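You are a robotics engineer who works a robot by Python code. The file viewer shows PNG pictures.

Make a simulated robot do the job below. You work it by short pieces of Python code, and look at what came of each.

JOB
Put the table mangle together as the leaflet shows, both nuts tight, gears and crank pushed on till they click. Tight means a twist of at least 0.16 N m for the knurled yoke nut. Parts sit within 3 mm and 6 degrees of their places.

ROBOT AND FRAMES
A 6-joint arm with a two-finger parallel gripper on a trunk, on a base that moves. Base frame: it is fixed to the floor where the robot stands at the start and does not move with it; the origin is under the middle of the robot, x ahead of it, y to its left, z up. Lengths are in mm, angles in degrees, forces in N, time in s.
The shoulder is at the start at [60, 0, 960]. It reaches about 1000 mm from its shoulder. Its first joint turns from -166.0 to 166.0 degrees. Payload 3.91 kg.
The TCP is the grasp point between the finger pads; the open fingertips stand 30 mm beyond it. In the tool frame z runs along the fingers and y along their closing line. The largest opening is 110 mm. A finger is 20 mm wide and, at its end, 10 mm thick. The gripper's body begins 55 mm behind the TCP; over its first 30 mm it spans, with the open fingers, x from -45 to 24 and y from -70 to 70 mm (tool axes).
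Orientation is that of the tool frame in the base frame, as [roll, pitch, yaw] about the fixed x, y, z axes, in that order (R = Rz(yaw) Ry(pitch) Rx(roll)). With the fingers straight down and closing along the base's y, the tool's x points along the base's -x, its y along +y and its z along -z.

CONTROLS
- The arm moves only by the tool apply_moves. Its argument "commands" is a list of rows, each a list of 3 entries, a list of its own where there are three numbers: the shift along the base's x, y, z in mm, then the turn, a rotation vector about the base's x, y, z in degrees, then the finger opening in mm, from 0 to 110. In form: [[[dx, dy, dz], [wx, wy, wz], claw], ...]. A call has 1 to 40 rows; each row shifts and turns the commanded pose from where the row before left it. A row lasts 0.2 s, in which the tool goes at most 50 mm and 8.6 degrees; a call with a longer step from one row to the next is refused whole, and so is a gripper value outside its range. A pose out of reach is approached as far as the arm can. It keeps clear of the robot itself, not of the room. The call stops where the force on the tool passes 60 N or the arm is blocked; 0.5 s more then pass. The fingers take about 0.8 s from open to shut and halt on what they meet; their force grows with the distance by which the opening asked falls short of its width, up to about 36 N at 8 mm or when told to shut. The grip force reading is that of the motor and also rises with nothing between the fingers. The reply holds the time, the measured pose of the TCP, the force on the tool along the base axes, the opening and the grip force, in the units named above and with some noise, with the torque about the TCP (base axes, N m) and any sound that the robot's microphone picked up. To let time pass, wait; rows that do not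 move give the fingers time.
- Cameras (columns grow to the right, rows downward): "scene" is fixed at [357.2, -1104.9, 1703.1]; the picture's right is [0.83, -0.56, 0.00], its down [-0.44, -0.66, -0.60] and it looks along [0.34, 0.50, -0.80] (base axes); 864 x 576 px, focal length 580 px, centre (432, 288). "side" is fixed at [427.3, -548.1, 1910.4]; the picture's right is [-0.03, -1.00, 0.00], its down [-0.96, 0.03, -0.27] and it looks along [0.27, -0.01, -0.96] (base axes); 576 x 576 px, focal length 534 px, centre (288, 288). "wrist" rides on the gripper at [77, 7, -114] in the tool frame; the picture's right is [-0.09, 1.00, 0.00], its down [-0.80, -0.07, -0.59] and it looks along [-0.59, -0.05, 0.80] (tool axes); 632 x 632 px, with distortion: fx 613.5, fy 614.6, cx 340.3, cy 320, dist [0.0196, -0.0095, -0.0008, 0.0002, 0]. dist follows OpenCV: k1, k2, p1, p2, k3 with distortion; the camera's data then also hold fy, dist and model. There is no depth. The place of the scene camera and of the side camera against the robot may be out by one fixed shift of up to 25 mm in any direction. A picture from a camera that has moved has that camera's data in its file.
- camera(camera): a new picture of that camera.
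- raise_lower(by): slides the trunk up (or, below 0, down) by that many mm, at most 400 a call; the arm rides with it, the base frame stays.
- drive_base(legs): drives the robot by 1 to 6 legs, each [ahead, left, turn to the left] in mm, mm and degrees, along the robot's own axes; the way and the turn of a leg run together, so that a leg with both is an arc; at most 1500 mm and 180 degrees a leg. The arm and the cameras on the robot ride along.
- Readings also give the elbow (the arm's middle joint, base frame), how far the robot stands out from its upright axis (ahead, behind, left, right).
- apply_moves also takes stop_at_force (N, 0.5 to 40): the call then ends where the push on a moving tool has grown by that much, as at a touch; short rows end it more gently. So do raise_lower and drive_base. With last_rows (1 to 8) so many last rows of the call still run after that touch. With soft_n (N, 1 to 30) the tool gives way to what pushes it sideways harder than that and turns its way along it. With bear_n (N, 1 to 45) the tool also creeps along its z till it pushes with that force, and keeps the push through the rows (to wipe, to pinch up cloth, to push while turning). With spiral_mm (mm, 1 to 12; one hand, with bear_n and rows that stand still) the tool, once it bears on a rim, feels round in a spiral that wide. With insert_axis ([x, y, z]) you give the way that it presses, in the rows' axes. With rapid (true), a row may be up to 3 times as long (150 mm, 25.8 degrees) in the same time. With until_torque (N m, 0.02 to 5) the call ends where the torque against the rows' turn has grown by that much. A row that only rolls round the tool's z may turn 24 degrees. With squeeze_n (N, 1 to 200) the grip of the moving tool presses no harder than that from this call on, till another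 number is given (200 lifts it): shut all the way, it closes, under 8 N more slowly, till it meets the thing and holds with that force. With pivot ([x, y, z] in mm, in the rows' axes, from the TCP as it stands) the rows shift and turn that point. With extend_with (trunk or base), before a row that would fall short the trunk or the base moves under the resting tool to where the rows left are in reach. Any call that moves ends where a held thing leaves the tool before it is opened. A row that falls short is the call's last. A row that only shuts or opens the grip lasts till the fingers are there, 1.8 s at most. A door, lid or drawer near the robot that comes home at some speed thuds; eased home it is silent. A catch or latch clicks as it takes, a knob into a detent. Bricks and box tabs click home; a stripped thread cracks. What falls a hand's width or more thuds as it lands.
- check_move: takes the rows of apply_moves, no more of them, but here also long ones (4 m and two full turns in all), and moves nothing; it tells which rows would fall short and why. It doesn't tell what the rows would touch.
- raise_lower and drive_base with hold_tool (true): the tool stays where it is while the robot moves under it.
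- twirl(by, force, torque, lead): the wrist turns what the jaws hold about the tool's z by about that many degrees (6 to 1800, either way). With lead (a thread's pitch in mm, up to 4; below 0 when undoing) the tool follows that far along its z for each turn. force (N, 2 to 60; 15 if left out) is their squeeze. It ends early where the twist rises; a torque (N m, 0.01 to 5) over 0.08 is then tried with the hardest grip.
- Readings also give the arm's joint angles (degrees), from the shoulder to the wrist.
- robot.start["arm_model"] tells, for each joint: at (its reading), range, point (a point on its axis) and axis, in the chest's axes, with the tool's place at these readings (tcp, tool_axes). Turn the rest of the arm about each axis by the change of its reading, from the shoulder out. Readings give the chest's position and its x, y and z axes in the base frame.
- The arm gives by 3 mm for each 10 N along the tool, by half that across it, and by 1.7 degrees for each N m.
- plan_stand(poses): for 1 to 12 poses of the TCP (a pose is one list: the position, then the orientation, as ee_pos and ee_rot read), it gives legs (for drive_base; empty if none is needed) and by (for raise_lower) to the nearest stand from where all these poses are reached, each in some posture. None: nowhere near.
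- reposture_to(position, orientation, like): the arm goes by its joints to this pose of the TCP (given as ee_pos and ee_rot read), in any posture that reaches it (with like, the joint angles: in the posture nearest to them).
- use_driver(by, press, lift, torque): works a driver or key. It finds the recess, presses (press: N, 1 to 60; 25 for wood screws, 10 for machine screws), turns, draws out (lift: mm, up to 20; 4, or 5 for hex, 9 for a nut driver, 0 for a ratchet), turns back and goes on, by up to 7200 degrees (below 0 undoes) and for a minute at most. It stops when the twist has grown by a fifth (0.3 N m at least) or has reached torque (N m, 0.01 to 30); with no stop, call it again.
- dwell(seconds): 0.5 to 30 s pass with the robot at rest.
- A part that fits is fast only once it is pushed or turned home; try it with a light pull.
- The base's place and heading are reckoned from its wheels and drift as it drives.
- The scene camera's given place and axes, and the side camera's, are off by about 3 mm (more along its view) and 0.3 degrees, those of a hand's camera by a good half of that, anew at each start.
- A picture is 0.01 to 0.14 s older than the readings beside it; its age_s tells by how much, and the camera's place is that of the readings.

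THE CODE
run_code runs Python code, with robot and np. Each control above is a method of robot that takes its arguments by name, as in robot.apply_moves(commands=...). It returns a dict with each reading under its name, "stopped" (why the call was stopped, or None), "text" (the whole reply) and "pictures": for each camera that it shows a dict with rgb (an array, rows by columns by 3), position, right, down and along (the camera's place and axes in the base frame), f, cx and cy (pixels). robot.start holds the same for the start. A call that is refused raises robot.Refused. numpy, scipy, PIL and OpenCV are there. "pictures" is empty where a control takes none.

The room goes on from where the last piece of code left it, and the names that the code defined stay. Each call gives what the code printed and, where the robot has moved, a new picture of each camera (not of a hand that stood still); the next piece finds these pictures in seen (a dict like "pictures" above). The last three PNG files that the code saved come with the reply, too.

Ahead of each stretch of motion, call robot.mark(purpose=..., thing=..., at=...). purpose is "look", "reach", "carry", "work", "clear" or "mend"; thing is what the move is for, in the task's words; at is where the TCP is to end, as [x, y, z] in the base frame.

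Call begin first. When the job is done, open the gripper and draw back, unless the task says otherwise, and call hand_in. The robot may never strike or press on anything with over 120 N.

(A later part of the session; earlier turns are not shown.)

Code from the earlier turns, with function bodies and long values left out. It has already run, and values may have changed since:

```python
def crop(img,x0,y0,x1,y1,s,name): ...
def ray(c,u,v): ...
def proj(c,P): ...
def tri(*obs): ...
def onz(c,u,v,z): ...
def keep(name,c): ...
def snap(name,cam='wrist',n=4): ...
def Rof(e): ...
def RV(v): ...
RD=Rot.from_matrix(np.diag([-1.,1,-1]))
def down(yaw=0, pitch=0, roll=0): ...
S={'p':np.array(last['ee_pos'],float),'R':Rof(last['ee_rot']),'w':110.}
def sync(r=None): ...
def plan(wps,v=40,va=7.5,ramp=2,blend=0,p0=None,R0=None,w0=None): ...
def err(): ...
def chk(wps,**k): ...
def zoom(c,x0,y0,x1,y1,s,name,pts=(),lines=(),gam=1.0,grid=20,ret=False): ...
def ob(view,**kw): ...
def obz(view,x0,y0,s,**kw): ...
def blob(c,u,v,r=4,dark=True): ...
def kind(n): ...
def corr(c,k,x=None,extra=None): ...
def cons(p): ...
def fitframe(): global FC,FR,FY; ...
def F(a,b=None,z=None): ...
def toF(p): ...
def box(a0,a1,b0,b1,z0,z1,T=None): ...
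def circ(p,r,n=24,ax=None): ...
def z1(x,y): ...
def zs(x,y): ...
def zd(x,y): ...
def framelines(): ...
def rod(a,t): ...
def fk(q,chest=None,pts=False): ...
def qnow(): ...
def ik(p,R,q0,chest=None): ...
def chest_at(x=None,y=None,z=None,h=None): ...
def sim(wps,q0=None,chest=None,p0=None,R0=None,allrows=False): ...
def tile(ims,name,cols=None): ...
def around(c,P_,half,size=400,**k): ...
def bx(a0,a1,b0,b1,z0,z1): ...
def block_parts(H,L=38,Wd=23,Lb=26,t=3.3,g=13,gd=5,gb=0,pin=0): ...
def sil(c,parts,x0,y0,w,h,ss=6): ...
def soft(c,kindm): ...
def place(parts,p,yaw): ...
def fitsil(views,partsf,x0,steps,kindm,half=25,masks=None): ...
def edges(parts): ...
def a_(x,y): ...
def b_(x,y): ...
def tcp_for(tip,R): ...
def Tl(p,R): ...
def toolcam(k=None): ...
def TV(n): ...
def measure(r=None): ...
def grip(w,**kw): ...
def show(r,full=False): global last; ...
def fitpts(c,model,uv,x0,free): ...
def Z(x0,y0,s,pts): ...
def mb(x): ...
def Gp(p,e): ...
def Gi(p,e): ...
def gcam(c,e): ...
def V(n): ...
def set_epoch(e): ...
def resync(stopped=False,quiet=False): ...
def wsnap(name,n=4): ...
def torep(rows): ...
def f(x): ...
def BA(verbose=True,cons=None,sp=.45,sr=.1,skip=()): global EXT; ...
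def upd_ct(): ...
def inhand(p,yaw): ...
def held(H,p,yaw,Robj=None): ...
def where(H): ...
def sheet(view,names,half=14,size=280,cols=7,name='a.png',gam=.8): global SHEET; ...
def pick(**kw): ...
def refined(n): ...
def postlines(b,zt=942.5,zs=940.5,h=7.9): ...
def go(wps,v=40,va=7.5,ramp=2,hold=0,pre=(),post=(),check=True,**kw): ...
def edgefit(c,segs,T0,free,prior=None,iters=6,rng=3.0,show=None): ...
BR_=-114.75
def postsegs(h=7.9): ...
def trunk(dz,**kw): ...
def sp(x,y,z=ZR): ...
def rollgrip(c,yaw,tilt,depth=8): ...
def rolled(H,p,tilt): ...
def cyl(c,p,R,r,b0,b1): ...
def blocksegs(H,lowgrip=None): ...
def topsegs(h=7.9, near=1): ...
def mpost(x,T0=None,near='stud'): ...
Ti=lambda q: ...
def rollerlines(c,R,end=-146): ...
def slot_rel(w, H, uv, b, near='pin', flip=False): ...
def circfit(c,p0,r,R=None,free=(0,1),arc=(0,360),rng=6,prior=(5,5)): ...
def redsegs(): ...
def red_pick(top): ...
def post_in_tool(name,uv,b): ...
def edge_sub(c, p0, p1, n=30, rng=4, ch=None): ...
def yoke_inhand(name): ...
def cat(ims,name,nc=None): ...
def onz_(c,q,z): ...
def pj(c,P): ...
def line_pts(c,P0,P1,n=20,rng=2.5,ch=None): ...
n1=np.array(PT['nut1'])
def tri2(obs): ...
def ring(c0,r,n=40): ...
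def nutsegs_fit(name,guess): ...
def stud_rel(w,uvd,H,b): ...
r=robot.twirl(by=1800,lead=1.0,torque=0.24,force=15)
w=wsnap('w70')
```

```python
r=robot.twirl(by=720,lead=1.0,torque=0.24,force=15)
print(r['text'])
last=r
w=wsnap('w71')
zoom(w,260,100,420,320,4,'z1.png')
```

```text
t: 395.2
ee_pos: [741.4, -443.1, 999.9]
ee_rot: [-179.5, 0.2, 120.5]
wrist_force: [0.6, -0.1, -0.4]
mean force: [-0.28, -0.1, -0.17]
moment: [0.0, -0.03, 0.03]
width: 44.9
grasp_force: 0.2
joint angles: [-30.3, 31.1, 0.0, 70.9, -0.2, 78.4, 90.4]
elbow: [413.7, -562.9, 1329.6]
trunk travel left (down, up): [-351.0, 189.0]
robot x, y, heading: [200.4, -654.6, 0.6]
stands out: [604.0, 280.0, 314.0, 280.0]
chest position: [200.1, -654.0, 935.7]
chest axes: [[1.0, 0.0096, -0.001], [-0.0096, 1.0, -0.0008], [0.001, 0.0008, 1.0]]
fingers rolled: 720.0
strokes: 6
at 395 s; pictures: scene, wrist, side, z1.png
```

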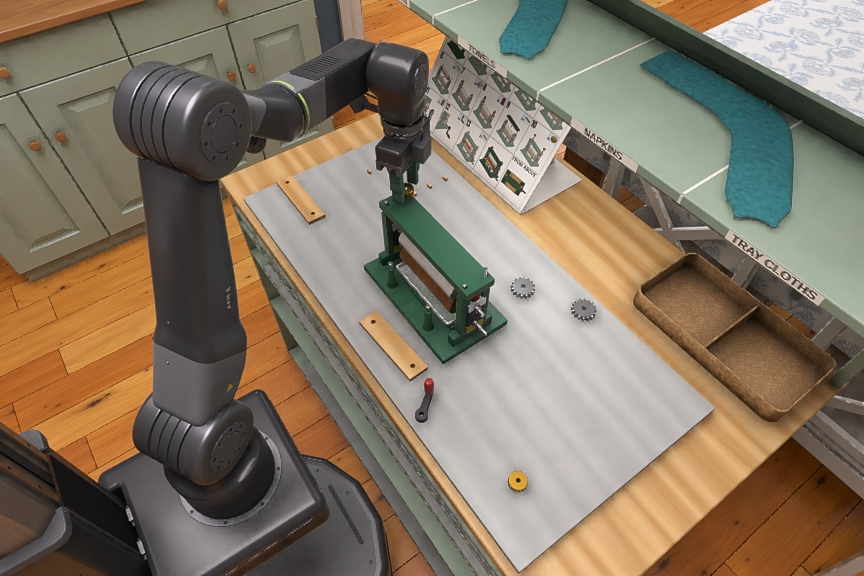

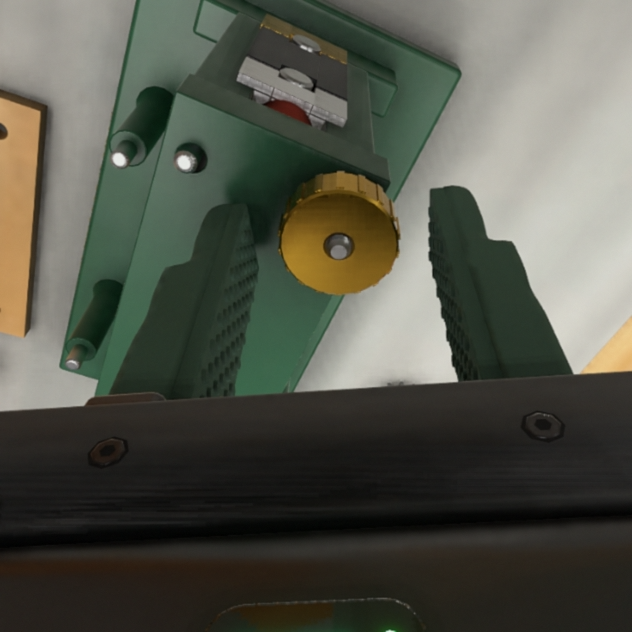

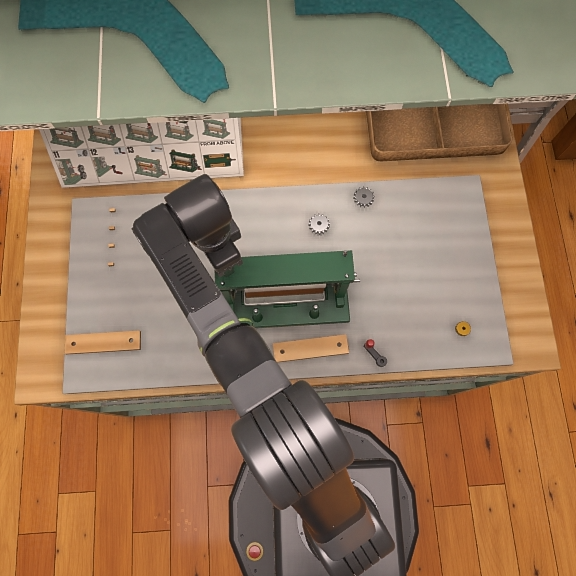

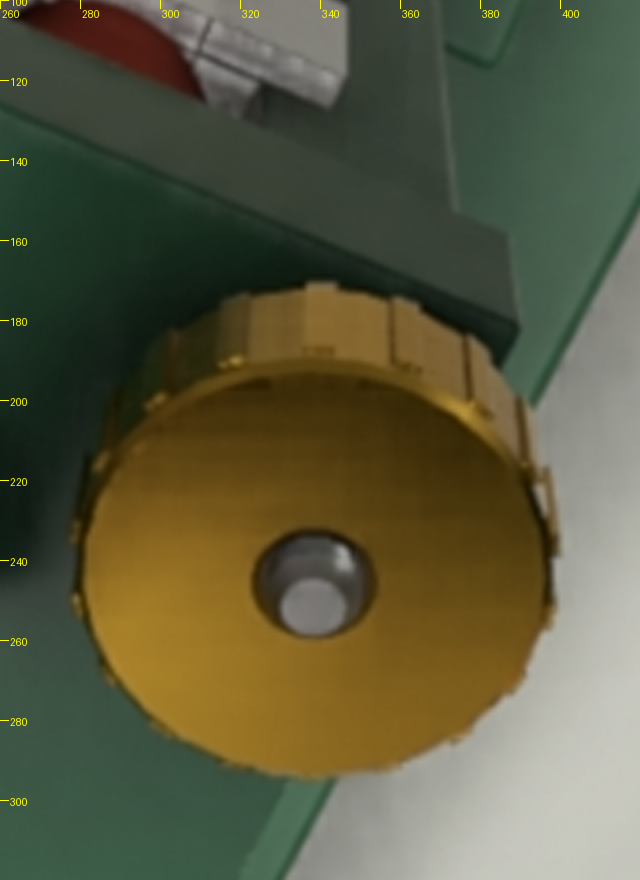

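```python
t=TV('w71'); print(onz_(t,(338.4,245.5),20.3))
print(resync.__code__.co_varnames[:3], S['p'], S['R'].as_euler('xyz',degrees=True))
r=robot.apply_moves(commands=[[[0,0,0],[0,0,0],0]]*4,squeeze_n=200)
print(r['ee_pos'],r['ee_rot'],r['moment'],r['width'],r['grasp_force'],r.get('mean force'))
r=robot.apply_moves(commands=[[[0,0,0],[0,0,-1.5],0]]*20,until_torque=0.25)
print(r['text']); last=r
```

```text
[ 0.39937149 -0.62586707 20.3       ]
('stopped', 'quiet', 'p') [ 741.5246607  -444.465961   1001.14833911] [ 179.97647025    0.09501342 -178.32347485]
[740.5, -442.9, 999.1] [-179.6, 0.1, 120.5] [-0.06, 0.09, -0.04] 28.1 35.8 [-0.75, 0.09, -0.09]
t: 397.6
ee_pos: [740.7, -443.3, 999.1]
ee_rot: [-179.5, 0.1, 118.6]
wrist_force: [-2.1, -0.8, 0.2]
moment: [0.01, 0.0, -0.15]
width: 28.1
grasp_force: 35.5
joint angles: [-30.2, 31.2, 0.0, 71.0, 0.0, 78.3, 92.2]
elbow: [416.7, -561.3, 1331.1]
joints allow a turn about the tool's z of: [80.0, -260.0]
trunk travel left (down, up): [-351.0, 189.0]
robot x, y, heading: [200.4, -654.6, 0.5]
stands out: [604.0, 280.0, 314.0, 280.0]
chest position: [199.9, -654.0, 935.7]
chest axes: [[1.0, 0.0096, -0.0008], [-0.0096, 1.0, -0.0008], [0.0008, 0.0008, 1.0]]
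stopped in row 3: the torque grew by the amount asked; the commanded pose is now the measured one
at 398 s; pictures: scene, wrist, side
```

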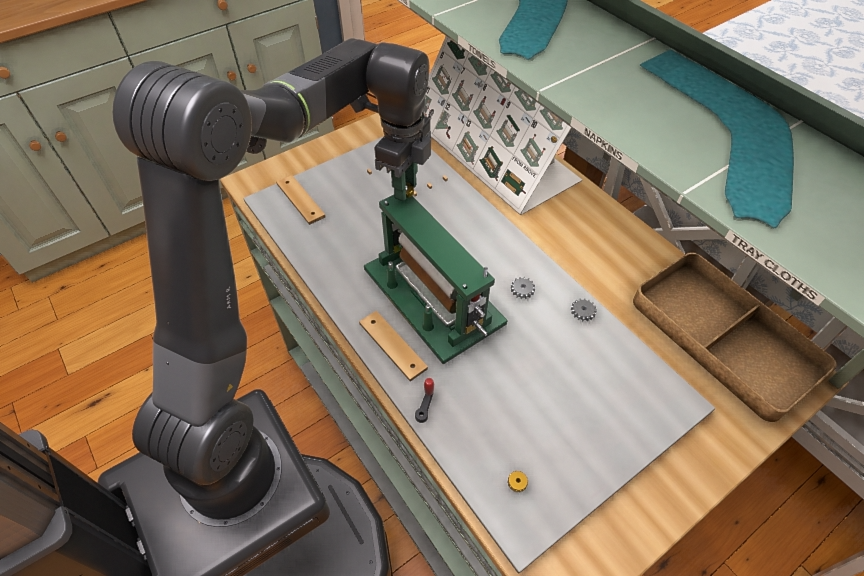

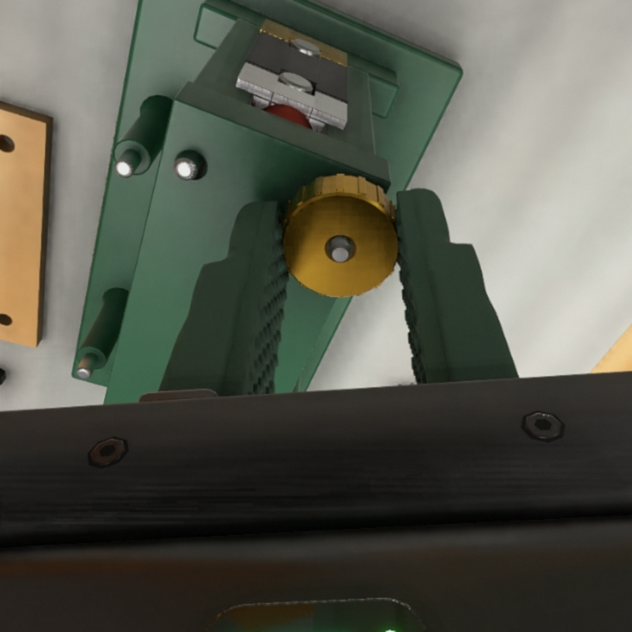

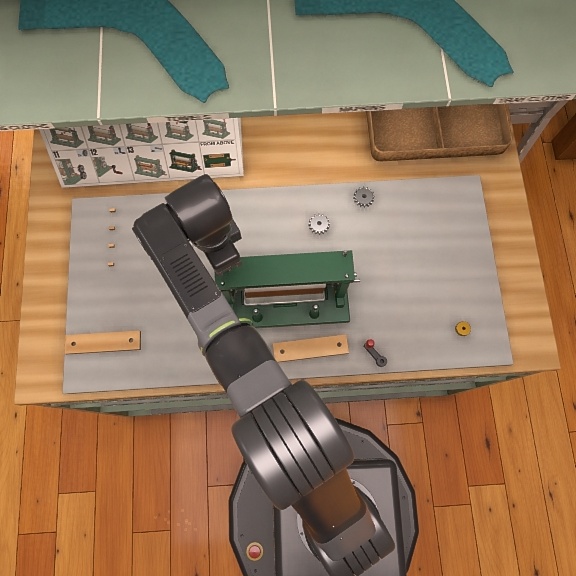

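```python
for i in range(8):
    r=robot.apply_moves(commands=[[[0,0,0],[0,0,-0.6],0]]+[[[0,0,0],[0,0,0],0]]*2)
    print(r['ee_rot'][2],r['joint angles'][6],r['moment'],r['wrist_force'],r['stopped'],[k for k in r if 'sound' in k])
    if r['moment'][2]>0.27: break
last=r
print(r['text'])
```

```text
118.6 92.2 [0.04, 0.0, 0.0] [-1.3, 0.5, -0.5] None []
118.5 92.3 [0.06, -0.08, 0.24] [-2.9, -0.3, -0.1] None []
118.0 92.8 [0.04, -0.04, 0.27] [-1.6, -0.7, -0.2] None []
117.2 93.6 [0.04, -0.03, 0.28] [-2.0, 0.6, 0.5] None []
t: 400.3
ee_pos: [740.8, -443.4, 999.1]
ee_rot: [-179.5, 0.0, 117.2]
wrist_force: [-2.0, 0.6, 0.5]
mean force: [-1.74, -0.19, 0.15]
moment: [0.04, -0.03, 0.28]
width: 28.1
grasp_force: 36.0
joint angles: [-30.2, 31.1, 0.0, 71.0, 0.1, 78.3, 93.6]
elbow: [416.7, -561.3, 1331.1]
joints allow a turn about the tool's z of: [70.0, -260.0]
trunk travel left (down, up): [-351.0, 189.0]
robot x, y, heading: [200.4, -654.6, 0.6]
stands out: [604.0, 280.0, 313.0, 280.0]
chest position: [199.9, -654.0, 935.7]
chest axes: [[1.0, 0.0096, -0.0008], [-0.0096, 1.0, -0.0008], [0.0008, 0.0008, 1.0]]
at 400 s; pictures: scene, wrist, side
```

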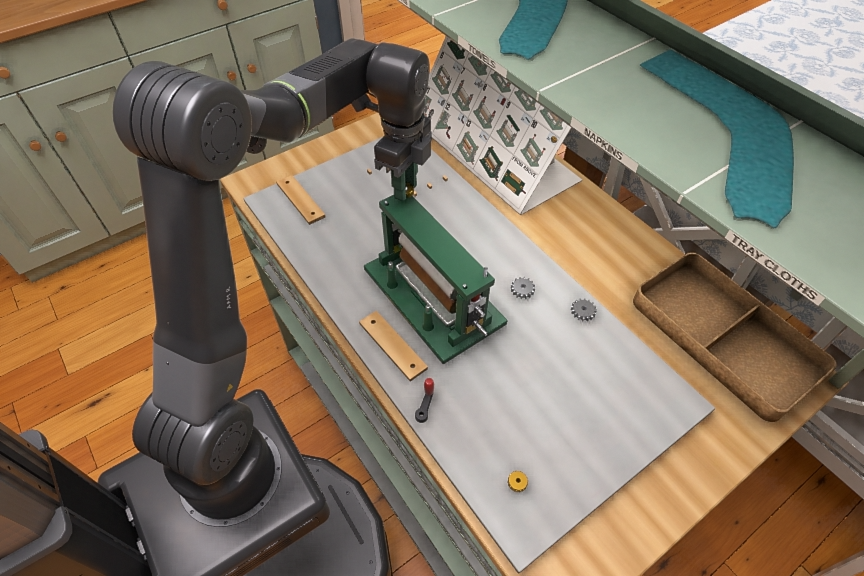

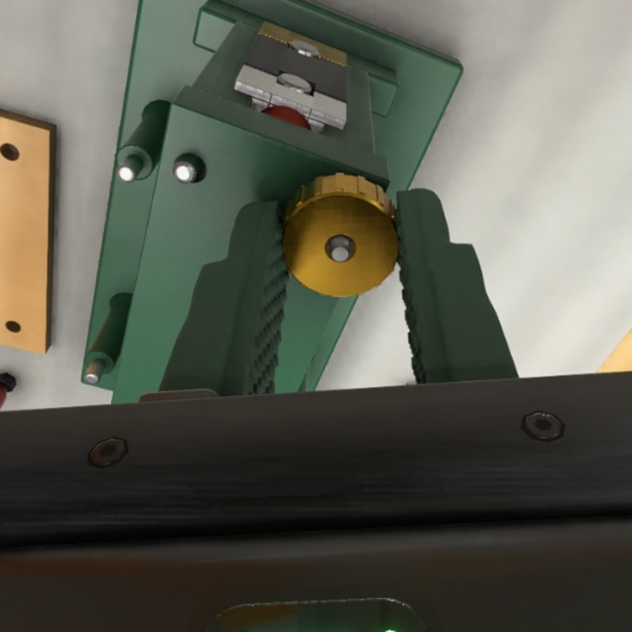

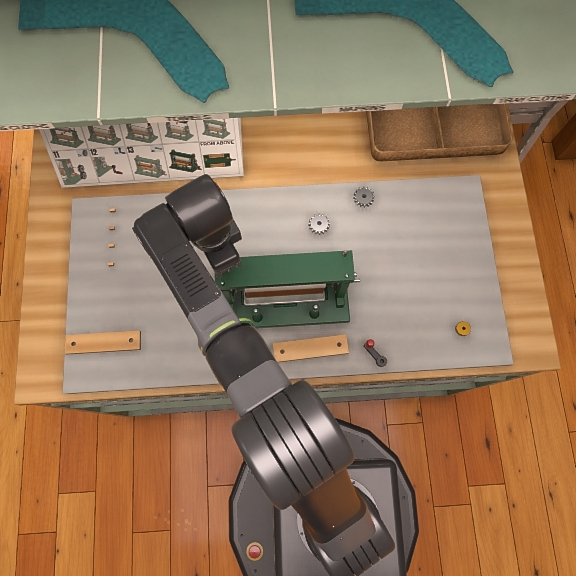

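```python
robot.mark(purpose="clear",thing="knurled yoke nut 1",at=[741,-460,1040])
r=robot.apply_moves(commands=[[[0,0,0],[0,0,0],46]]*2); last=r
resync(True)
print(S['p'],S['R'].as_euler('xyz',degrees=True),S['w'])
S['w']=46
p=S['p'].copy()
Rg=down(-8)
robot.mark(purpose="reach",thing="knurled yoke nut 2",at=[float(n1[0]),float(n1[1]),828])
r=go([(p+[0,0,18],None,48,12),(p+[-4,-22,44],down(-60),50),(np.array([690,-700,1040.]),down(-35),52),(np.array([638,-912,945.]),down(-11),52),(np.r_[n1[:2]+[1,0],868],Rg,52,22)],v=48,hold=1)
w=wsnap('w72')
zoom(w,230,60,450,280,4,'z1.png')
```

```text
dev [ 0.6 -0.1 -1.3] [ -0.44   0.38 -65.09] est [ 742.1 -444.6  999.9] F [ 22.8 114.8 999.9] q [-30.2  31.2  70.9   0.1  78.4  94. ] chest z 935.7
[ 742.12151721 -444.557567    999.87442724] [-179.48150078   -0.00194515  116.59018533] 0.0
t 405.8 pos [631.1, -932.4, 866.5] rot [179.9, 0.1, 171.8] F [0.2, -0.7, 0.3] M [0.01, -0.04, -0.01] w 51.3 g 0.1 | stopped: None
    dev [-0.1  0.8 -0.9] [ 0.12 -0.05 -0.24] est [ 631.9 -934.3  867.5] F [-103.6 -371.   867.5] q [ 29.4  33.2  92.1   0.2  54.7 -20.8] chest z 935.3
at 406 s; pictures: scene, wrist, side, z1.png
```

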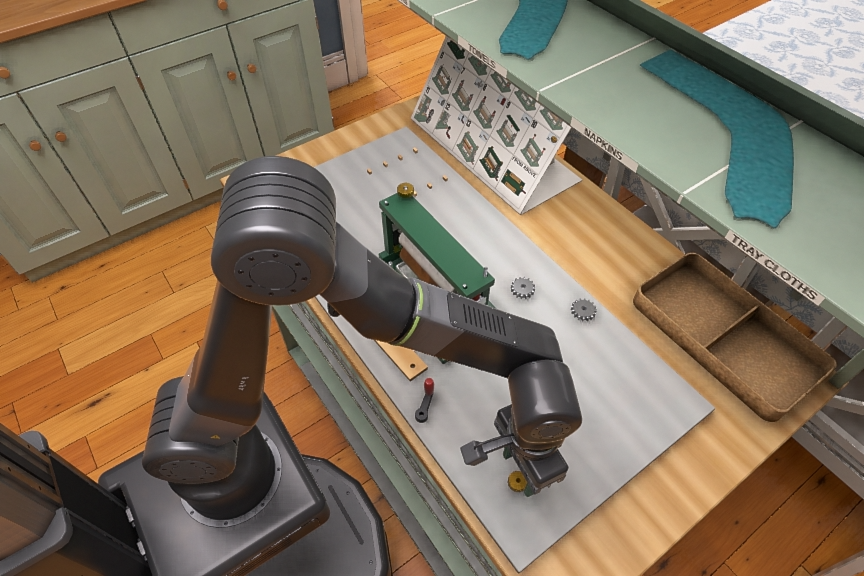

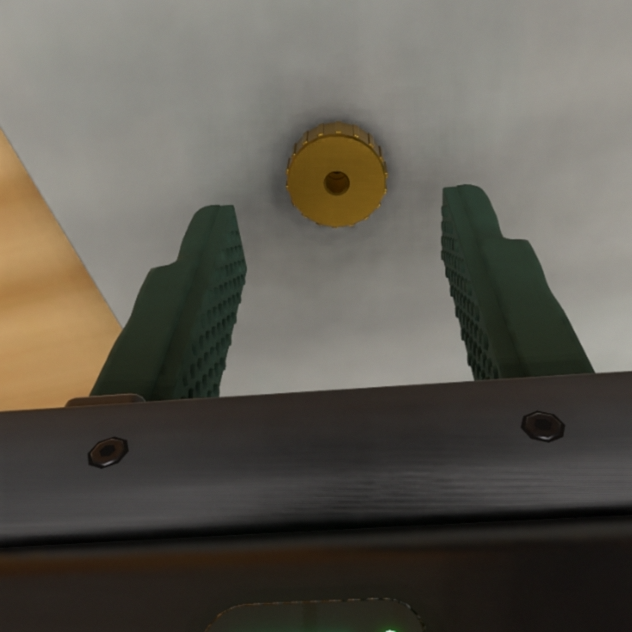

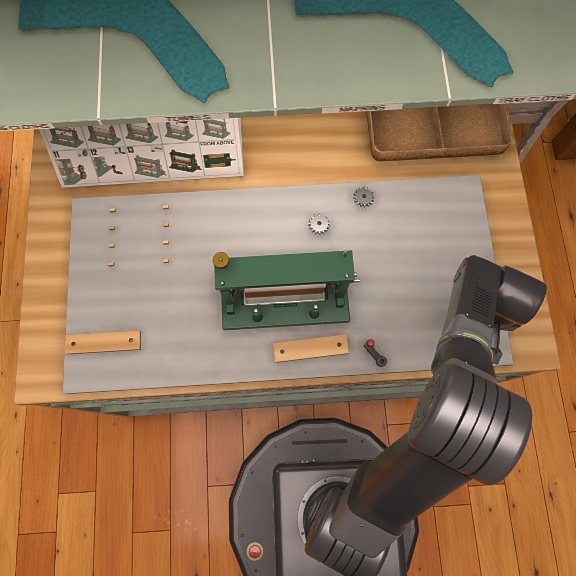

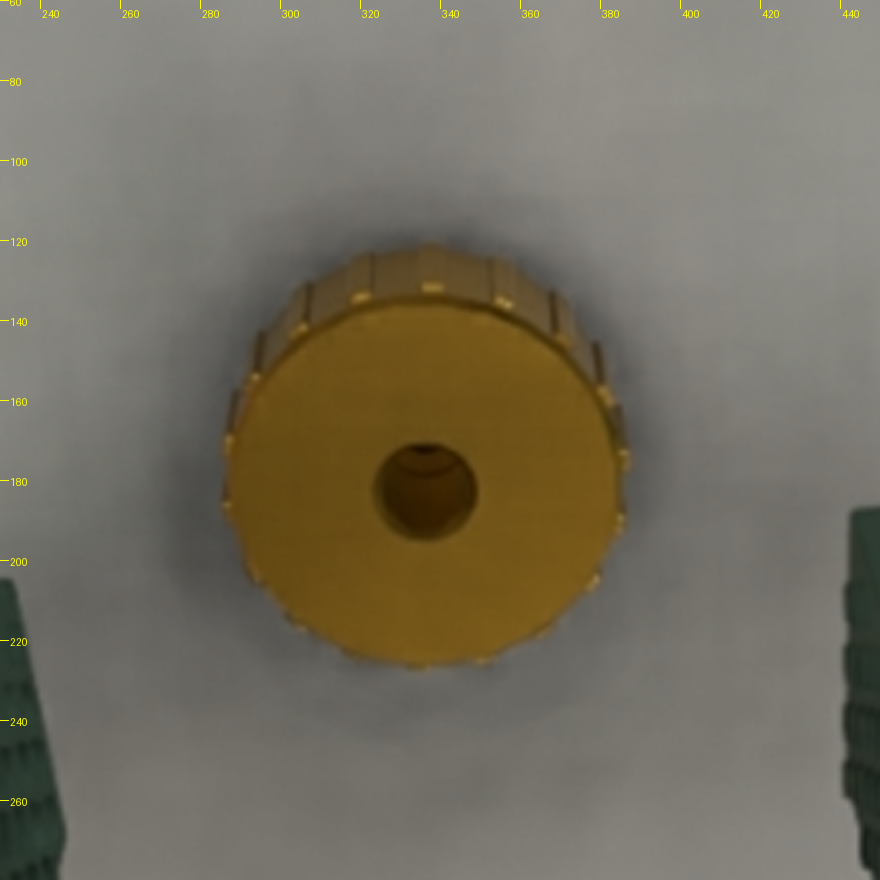

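```python
N=onz_(w,(336.4,182.8),810.0); print(N)
pg=np.r_[N[:2]+[-0.9,0.1],827.3]
r=go([(pg+[0,0,10],Rg,46,15),(pg,Rg,42,8)],ramp=1,hold=1)
grip(0)
w=wsnap('w73')
zoom(w,250,170,430,350,5,'z1.png')
print(inhand(N,0)[0])
```

```text
[ 630.96978468 -935.41629332  810.        ]
t 406.9 pos [630.2, -934.9, 825.7] rot [179.9, 0.2, 172.4] F [-0.1, 0.2, -0.5] M [0.01, 0.01, -0.02] w 42.5 g 0.1 | stopped: None
    dev [ 0.3 -0.3 -1.2] [ 0.08 -0.22  0.37] est [ 630.2 -935.5  826.6] F [-105.3 -372.1  826.6] q [ 29.8  37.3  94.1   0.2  48.4 -21.8] chest z 935.3
t 407.9 pos [630.4, -934.4, 825.6] rot [179.8, 0.1, 172.4] F [0.2, 0.2, -0.7] M [0.02, -0.01, 0.01] w 28.9 g 36.5 | stopped: None
    mean force: [-0.01, 0.0, 0.15]
    dev [ 0.4  0.3 -0.9] [ 0.15 -0.07  0.24] est [ 630.4 -935.3  826.4] F [-105.2 -371.9  826.4] q [ 29.7  37.3  94.1   0.3  48.5 -21.8] chest z 935.3
[-0.59688787 -0.12353223 16.38345291]
at 408 s; pictures: scene, wrist, side, z1.png
```

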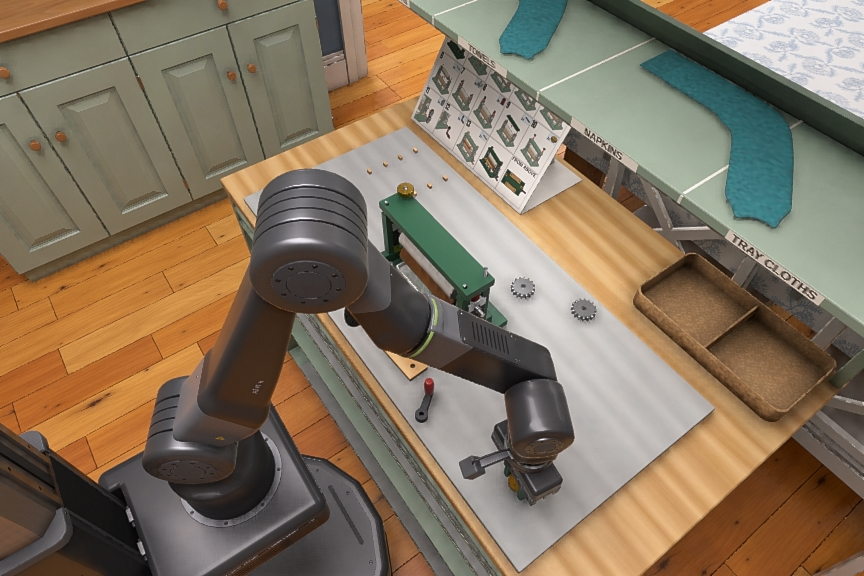

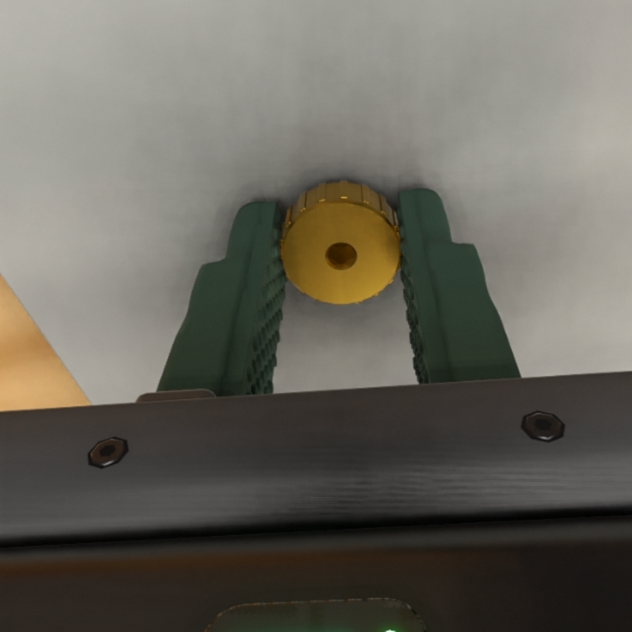

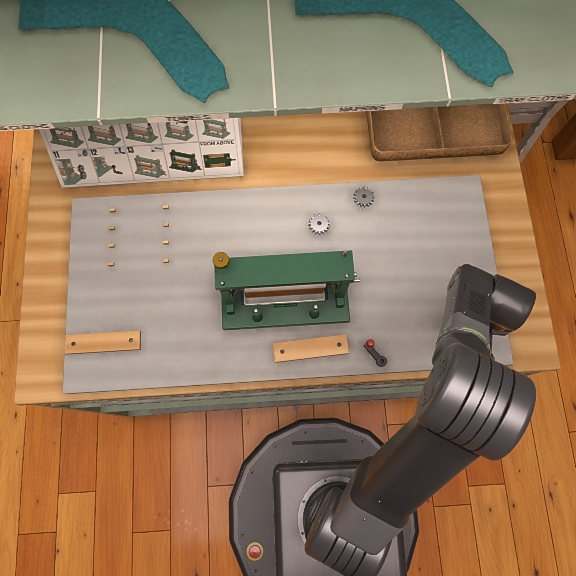

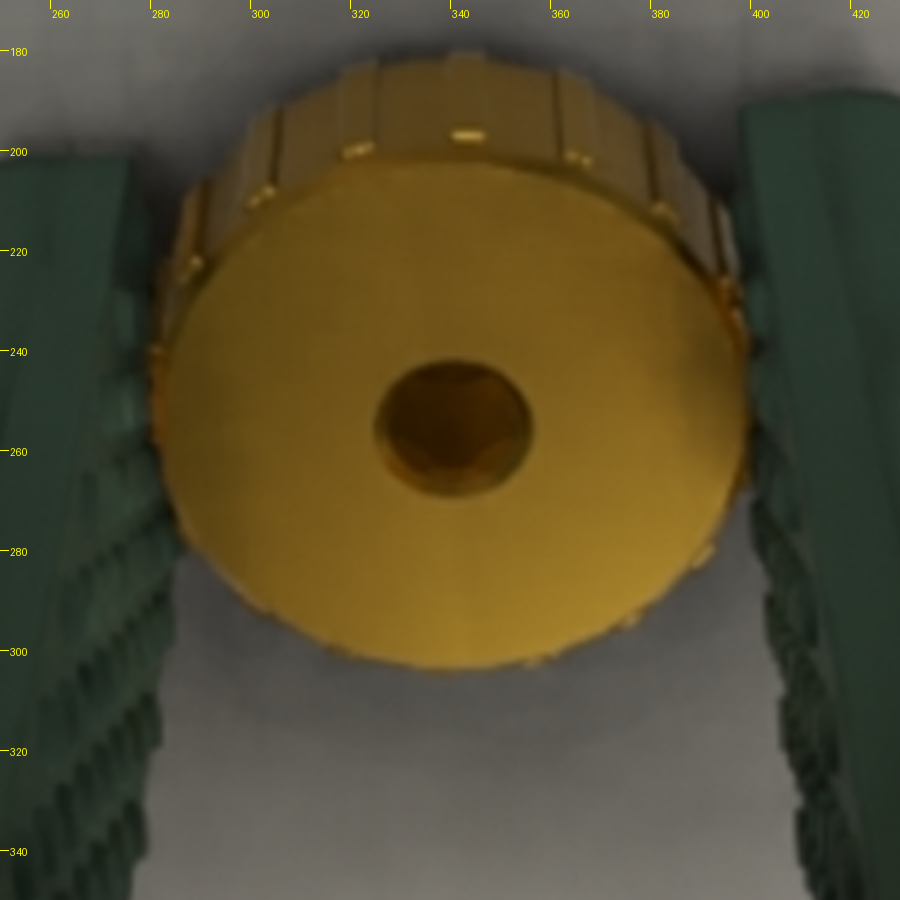

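```python
t=TV('w73')
NT=onz_(t,(340.7,255.6),16.6); print(NT)
HN=(NT+[0,0,17.5],RD.inv())
Rp=down(FY)
tg=F(21+1.0,BR_-0.6,982.4+5.5)-Rp.apply(HN[0]); print(tg)
robot.mark(purpose="carry",thing="knurled yoke nut 2",at=[float(tg[0]),float(tg[1]),1001])
p=S['p'].copy()
r=go([(p+[0,0,25],None,None,16),(p+[28,55,140],None,None),(tg+[-22,-70,22],Rp,None),(tg+[0,0,13],Rp,None,20),(tg,Rp,None,7)],v=48,hold=2)
print(toF(where(HN)[0]))
w=wsnap('w74')
zoom(w,260,0,420,320,3,'z1.png')
```

```text
[-0.38456484 -0.1102682  16.6       ]
[ 748.56570112 -674.50791334 1022.        ]
t 412.0 pos [748.6, -672.3, 1022.7] rot [-179.9, -0.3, -177.9] F [-0.5, -0.5, -1.0] M [0.0, 0.01, 0.02] w 28.9 g 35.6 | stopped: None
    mean force: [0.44, -0.04, -0.57]
    dev [1.4 0.6 1.1] [-0.14  0.25  0.11] est [ 749.4 -674.2 1022.6] F [  22.4 -114.9 1022.6] q [-4.9 25.5 75.4  0.  79.3  3.5] chest z 936.3
[  22.69572186 -115.09959366  988.52580543]
at 412 s; pictures: scene, wrist, side, z1.png
```

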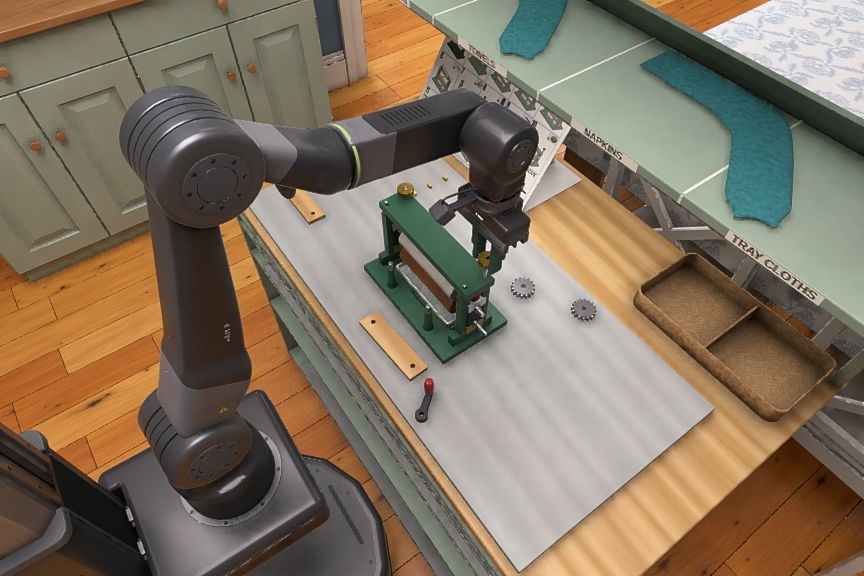

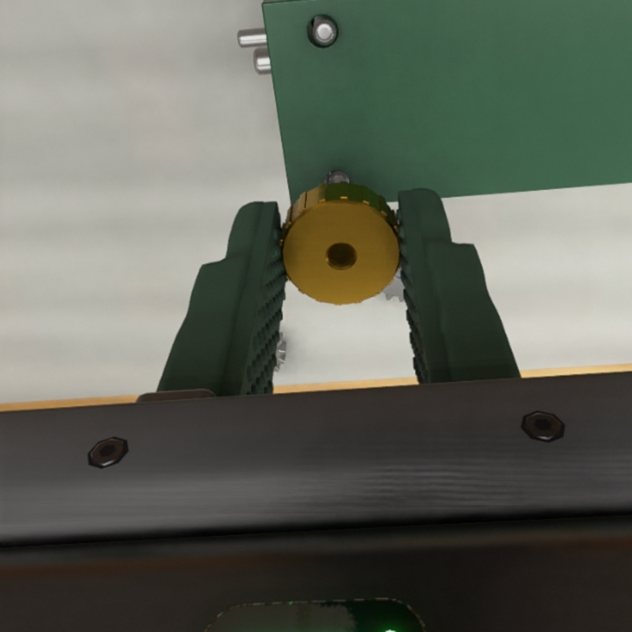

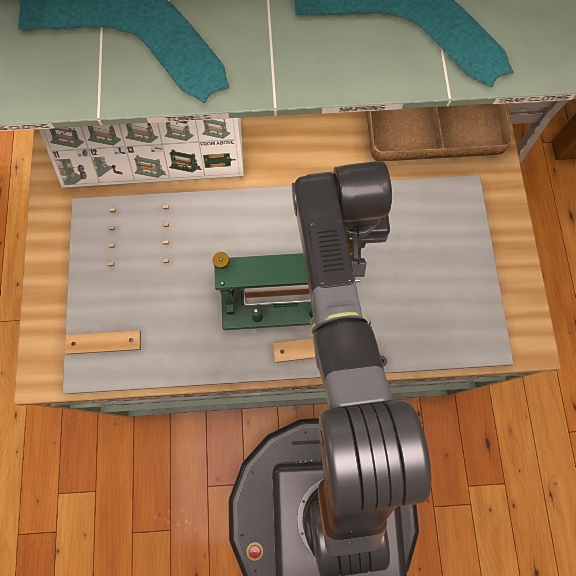

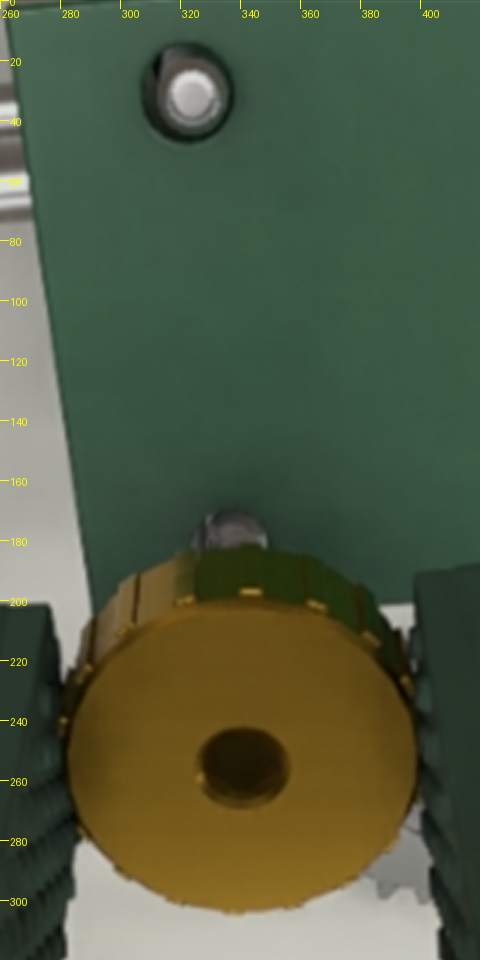

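```python
rel=stud_rel(w,(324.1,31.2),HN,BR_); print(rel)
print(toF(onz_(w,(337.7,170.5),962.5)))
# reference: left nut while on its stud
for n,uv in (('w67',(323.2,48.6)),('w68',(323.0,52.6))):
    tt=TV(n); print(n,onz_(tt,uv,{'w67':1002.8,'w68':1001.1}[n]-968.7))
print('now',onz_(TV('w74'),(324.1,31.2),1022.6-968.7), 'w65',onz_(TV('w65'),(325.5,30.5),1021.9-968.7),'w66',onz_(TV('w66'),(328.1,34),1016.5-968.7))
```

```text
dowel [ -20.84 -115.52  968.7 ] nut [  22.7  -115.1   988.53]
[  1.53734639   0.42143938 988.52580543]
[  18.70293996 -115.72563295  962.5       ]
w67 [43.34317561 -0.20522195 34.1       ]
w68 [42.89364823 -0.25588655 32.4       ]
now [42.99610455 -0.50990794 53.9       ] w65 [43.26298718 -0.11136619 53.2       ] w66 [43.49293832  0.66900922 47.8       ]
at 412 s; pictures: none, as the robot has not moved
```

```python
p0=S['p'].copy(); d=F(-1.35,-0.2,0)-F(0,0,0)
r=go([(p0+d+[0,0,-2.5],None,None,1.5),(p0+d+[0,0,-10],None,None,2.2),(p0+d+[0,0,-26],None,None,3.2)],ramp=0,stop_at_force=7)
print(toF(where(HN)[0]))
w=wsnap('w75')
zoom(w,260,0,420,320,3,'z1.png')
```

```text
t 414.9 pos [747.2, -671.4, 1001.7] rot [-179.9, -0.3, -177.9] F [-1.0, -2.4, -0.8] M [-0.01, 0.01, 0.0] w 28.9 g 35.5 | stopped: stopped in row 11: the force on the tool changed by as much as was asked; the commanded pose now lies on the row's line, as far along as the tool got
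    stopped in row 11: the force on the tool changed by as much as was asked; the commanded pose now lies on the row's line, as far along as the tool got
    dev [0.4 1.  5.2] [0.02 0.16 0.05] est [ 748.  -673.6 1001.5] F [  21.1 -114.3 1001.5] q [-4.9 26.2 77.9 -0.1 76.   3.5] chest z 936.2
[  21.34985562 -114.44805458  967.371053  ]
at 415 s; pictures: scene, wrist, side, z1.png
```

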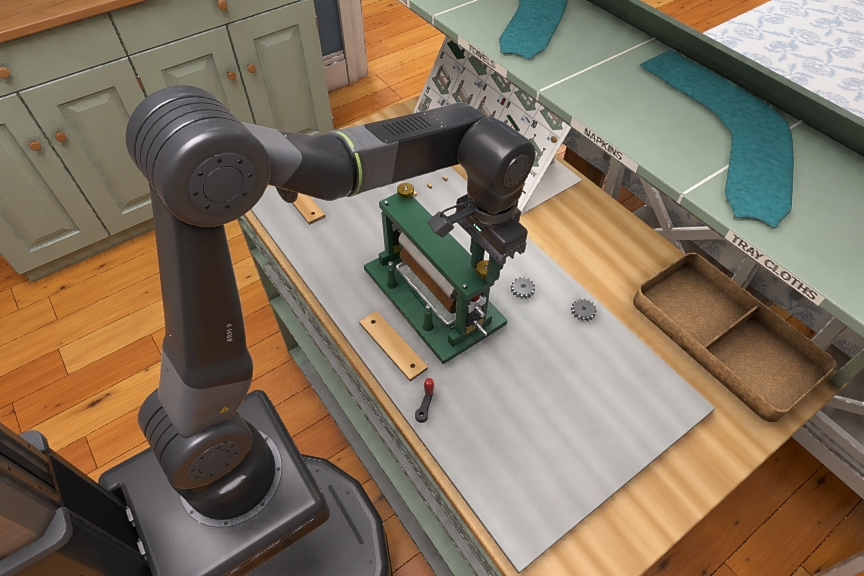

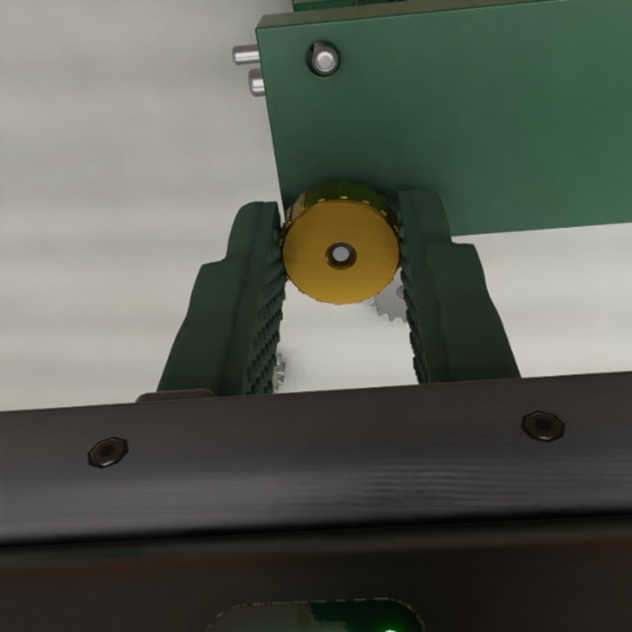

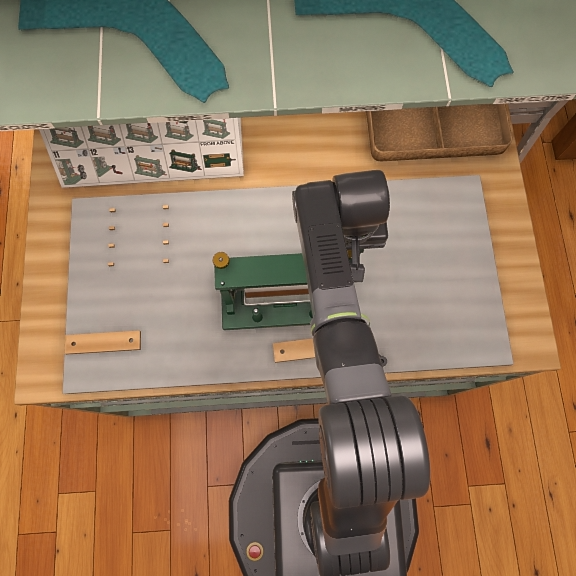

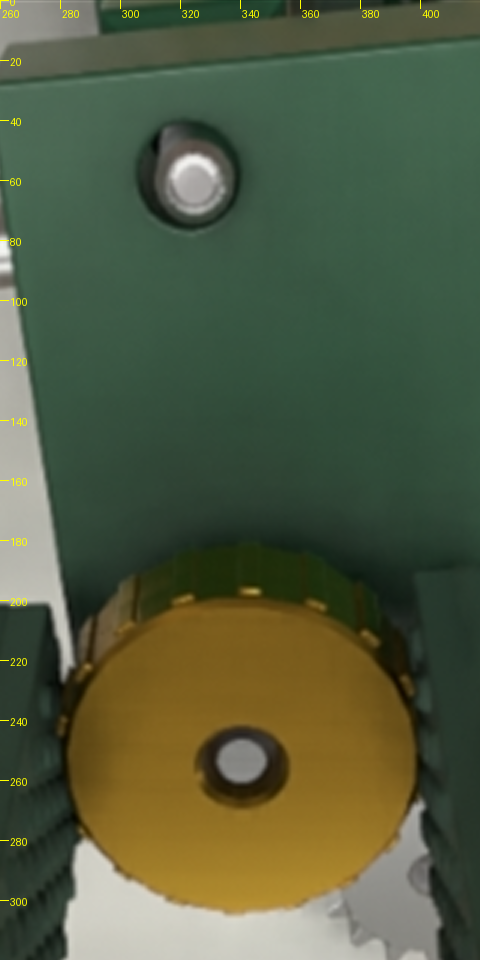

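```python
robot.mark(purpose="work",thing="knurled yoke nut 2",at=[748,-673.6,997])
r=robot.twirl(by=1800,lead=1.0,torque=0.24,force=20)
print(r['text']); last=r
w=wsnap('w76')
zoom(w,305,215,375,285,8,'z1.png')
```

```text
t: 475.1
ee_pos: [747.3, -673.2, 1001.1]
ee_rot: [180.0, -0.5, 41.6]
wrist_force: [-0.3, -0.2, 0.1]
mean force: [0.19, 0.36, -0.01]
moment: [-0.02, 0.0, 0.0]
width: 45.3
grasp_force: 0.1
joint angles: [-4.7, 26.1, 0.0, 78.1, 0.3, 75.3, 143.6]
elbow: [403.4, -639.9, 1345.7]
trunk travel left (down, up): [-351.0, 189.0]
robot x, y, heading: [200.4, -654.6, 0.5]
stands out: [636.0, 280.0, 280.0, 280.0]
chest position: [201.4, -654.6, 936.3]
chest axes: [[1.0, 0.0096, -0.001], [-0.0096, 1.0, 0.0], [0.001, 0.0, 1.0]]
fingers rolled: 1040.0
strokes: 7
at 475 s; pictures: scene, wrist, side, z1.png
```

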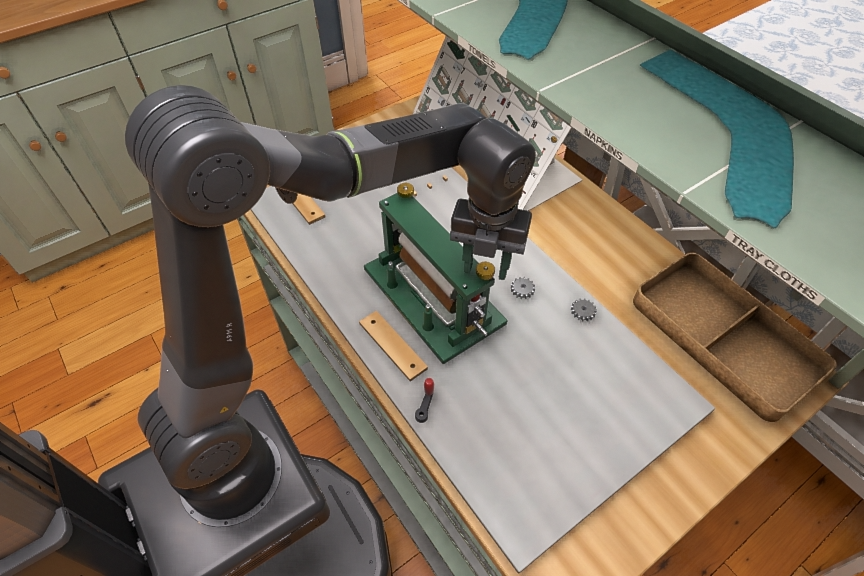

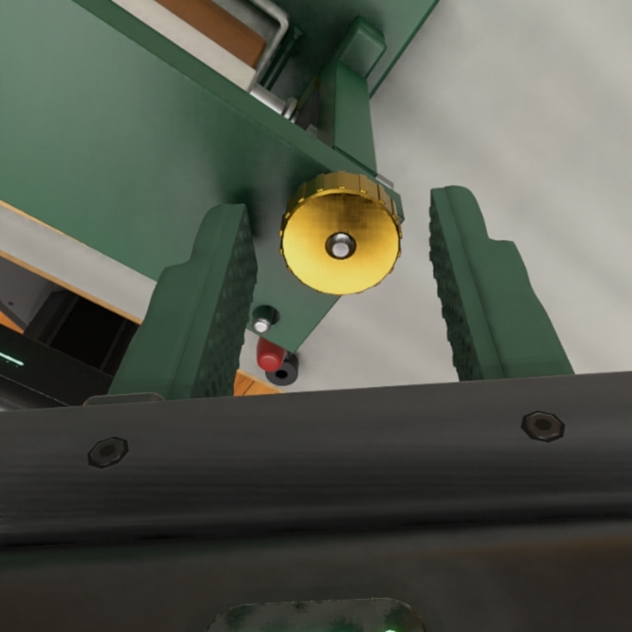

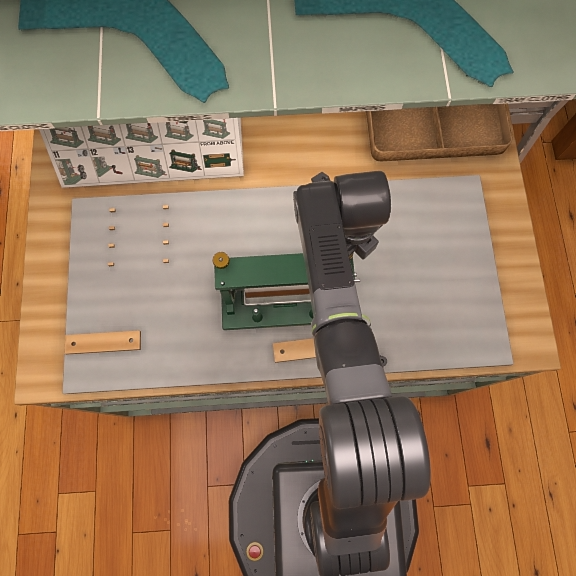

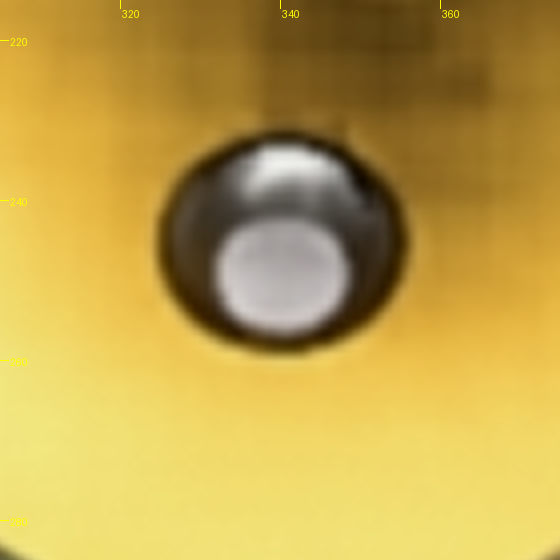

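```python
r=robot.twirl(by=500,lead=1.0,torque=0.24,force=20)
print(r['text']); last=r
w=wsnap('w77')
zoom(w,305,215,375,285,8,'z1.png')
```

```text
t: 518.6
ee_pos: [748.9, -672.3, 1002.0]
ee_rot: [179.9, 0.3, 170.6]
wrist_force: [-0.6, 0.2, 0.1]
mean force: [-0.36, -0.69, -0.43]
moment: [0.02, 0.04, 0.02]
width: 45.3
grasp_force: 0.1
joint angles: [-5.0, 26.2, 0.0, 78.0, -0.1, 75.4, 14.9]
elbow: [403.4, -639.9, 1345.7]
trunk travel left (down, up): [-351.0, 189.0]
robot x, y, heading: [200.4, -654.6, 0.6]
stands out: [595.0, 280.0, 280.0, 280.0]
chest position: [201.4, -654.6, 936.3]
chest axes: [[1.0, 0.0096, -0.001], [-0.0096, 1.0, 0.0], [0.001, 0.0, 1.0]]
fingers rolled: 385.0
strokes: 5
stopped: the twist at the wrist rose to the torque asked for
at 519 s; pictures: scene, wrist, side, z1.png
```

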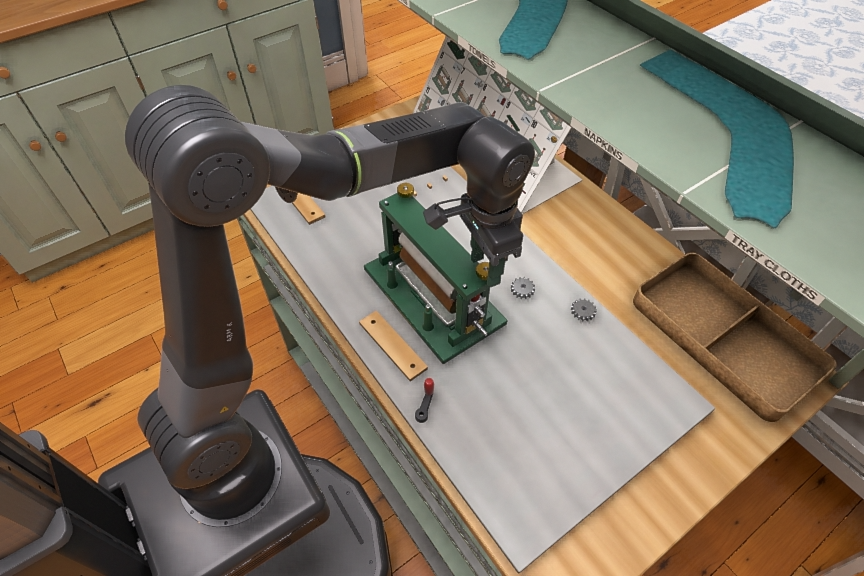

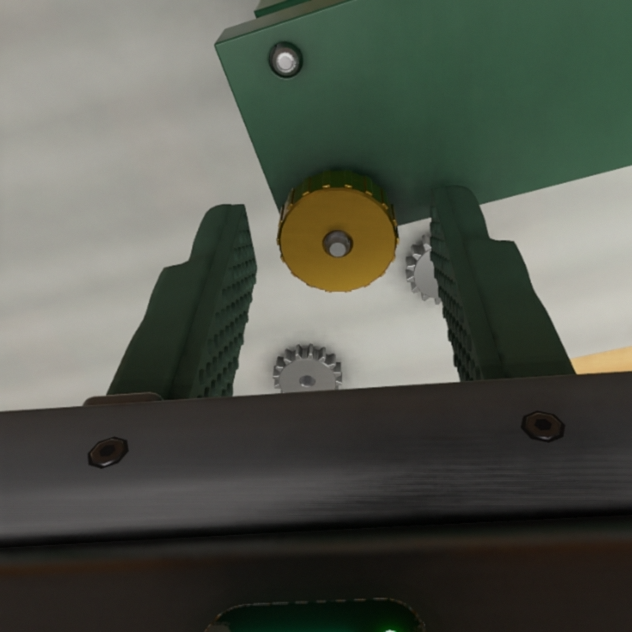

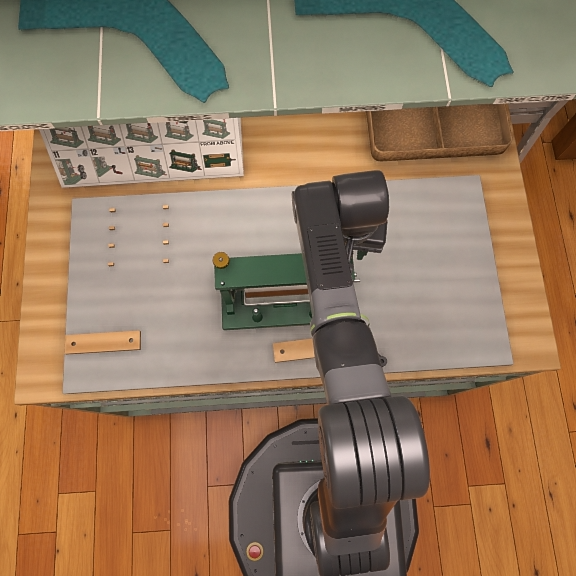

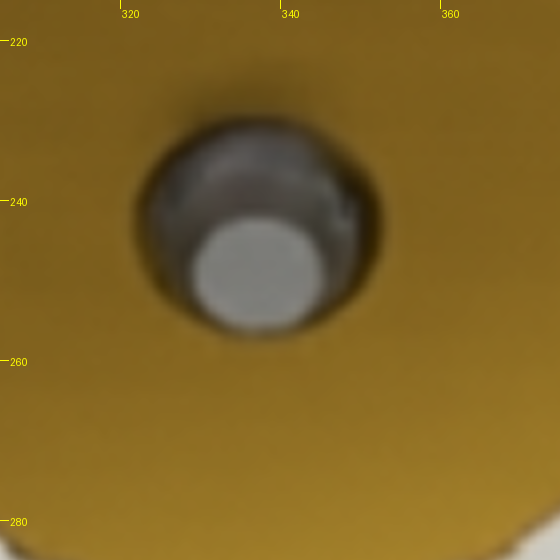

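```python
r=robot.apply_moves(commands=[[[0,0,-0.6],[0,0,0],0]]*3+[[[0,0,0],[0,0,0],0]],squeeze_n=200)
print(r['ee_pos'],r['ee_rot'],r['moment'],r['width'],r['grasp_force'],r['wrist_force'])
for i in range(8):
    r=robot.apply_moves(commands=[[[0,0,0],[0,0,-0.9],0]]+[[[0,0,0],[0,0,0],0]]*2)
    print(r['ee_rot'][2],r['joint angles'][6],r['moment'],r['wrist_force'],r['stopped'])
    if r['moment'][2]>0.255 and i>=1: break
last=r
```

```text
[748.2, -673.3, 1000.2] [179.9, 0.7, 170.6] [-0.01, -0.08, -0.05] 28.4 36.5 [3.0, 1.1, 2.3]
170.5 15.0 [0.02, 0.01, 0.23] [-0.2, -1.1, 1.2] None
169.5 15.9 [0.02, -0.05, 0.3] [1.3, -0.5, 2.6] None
at 521 s; pictures: scene, wrist, side
```

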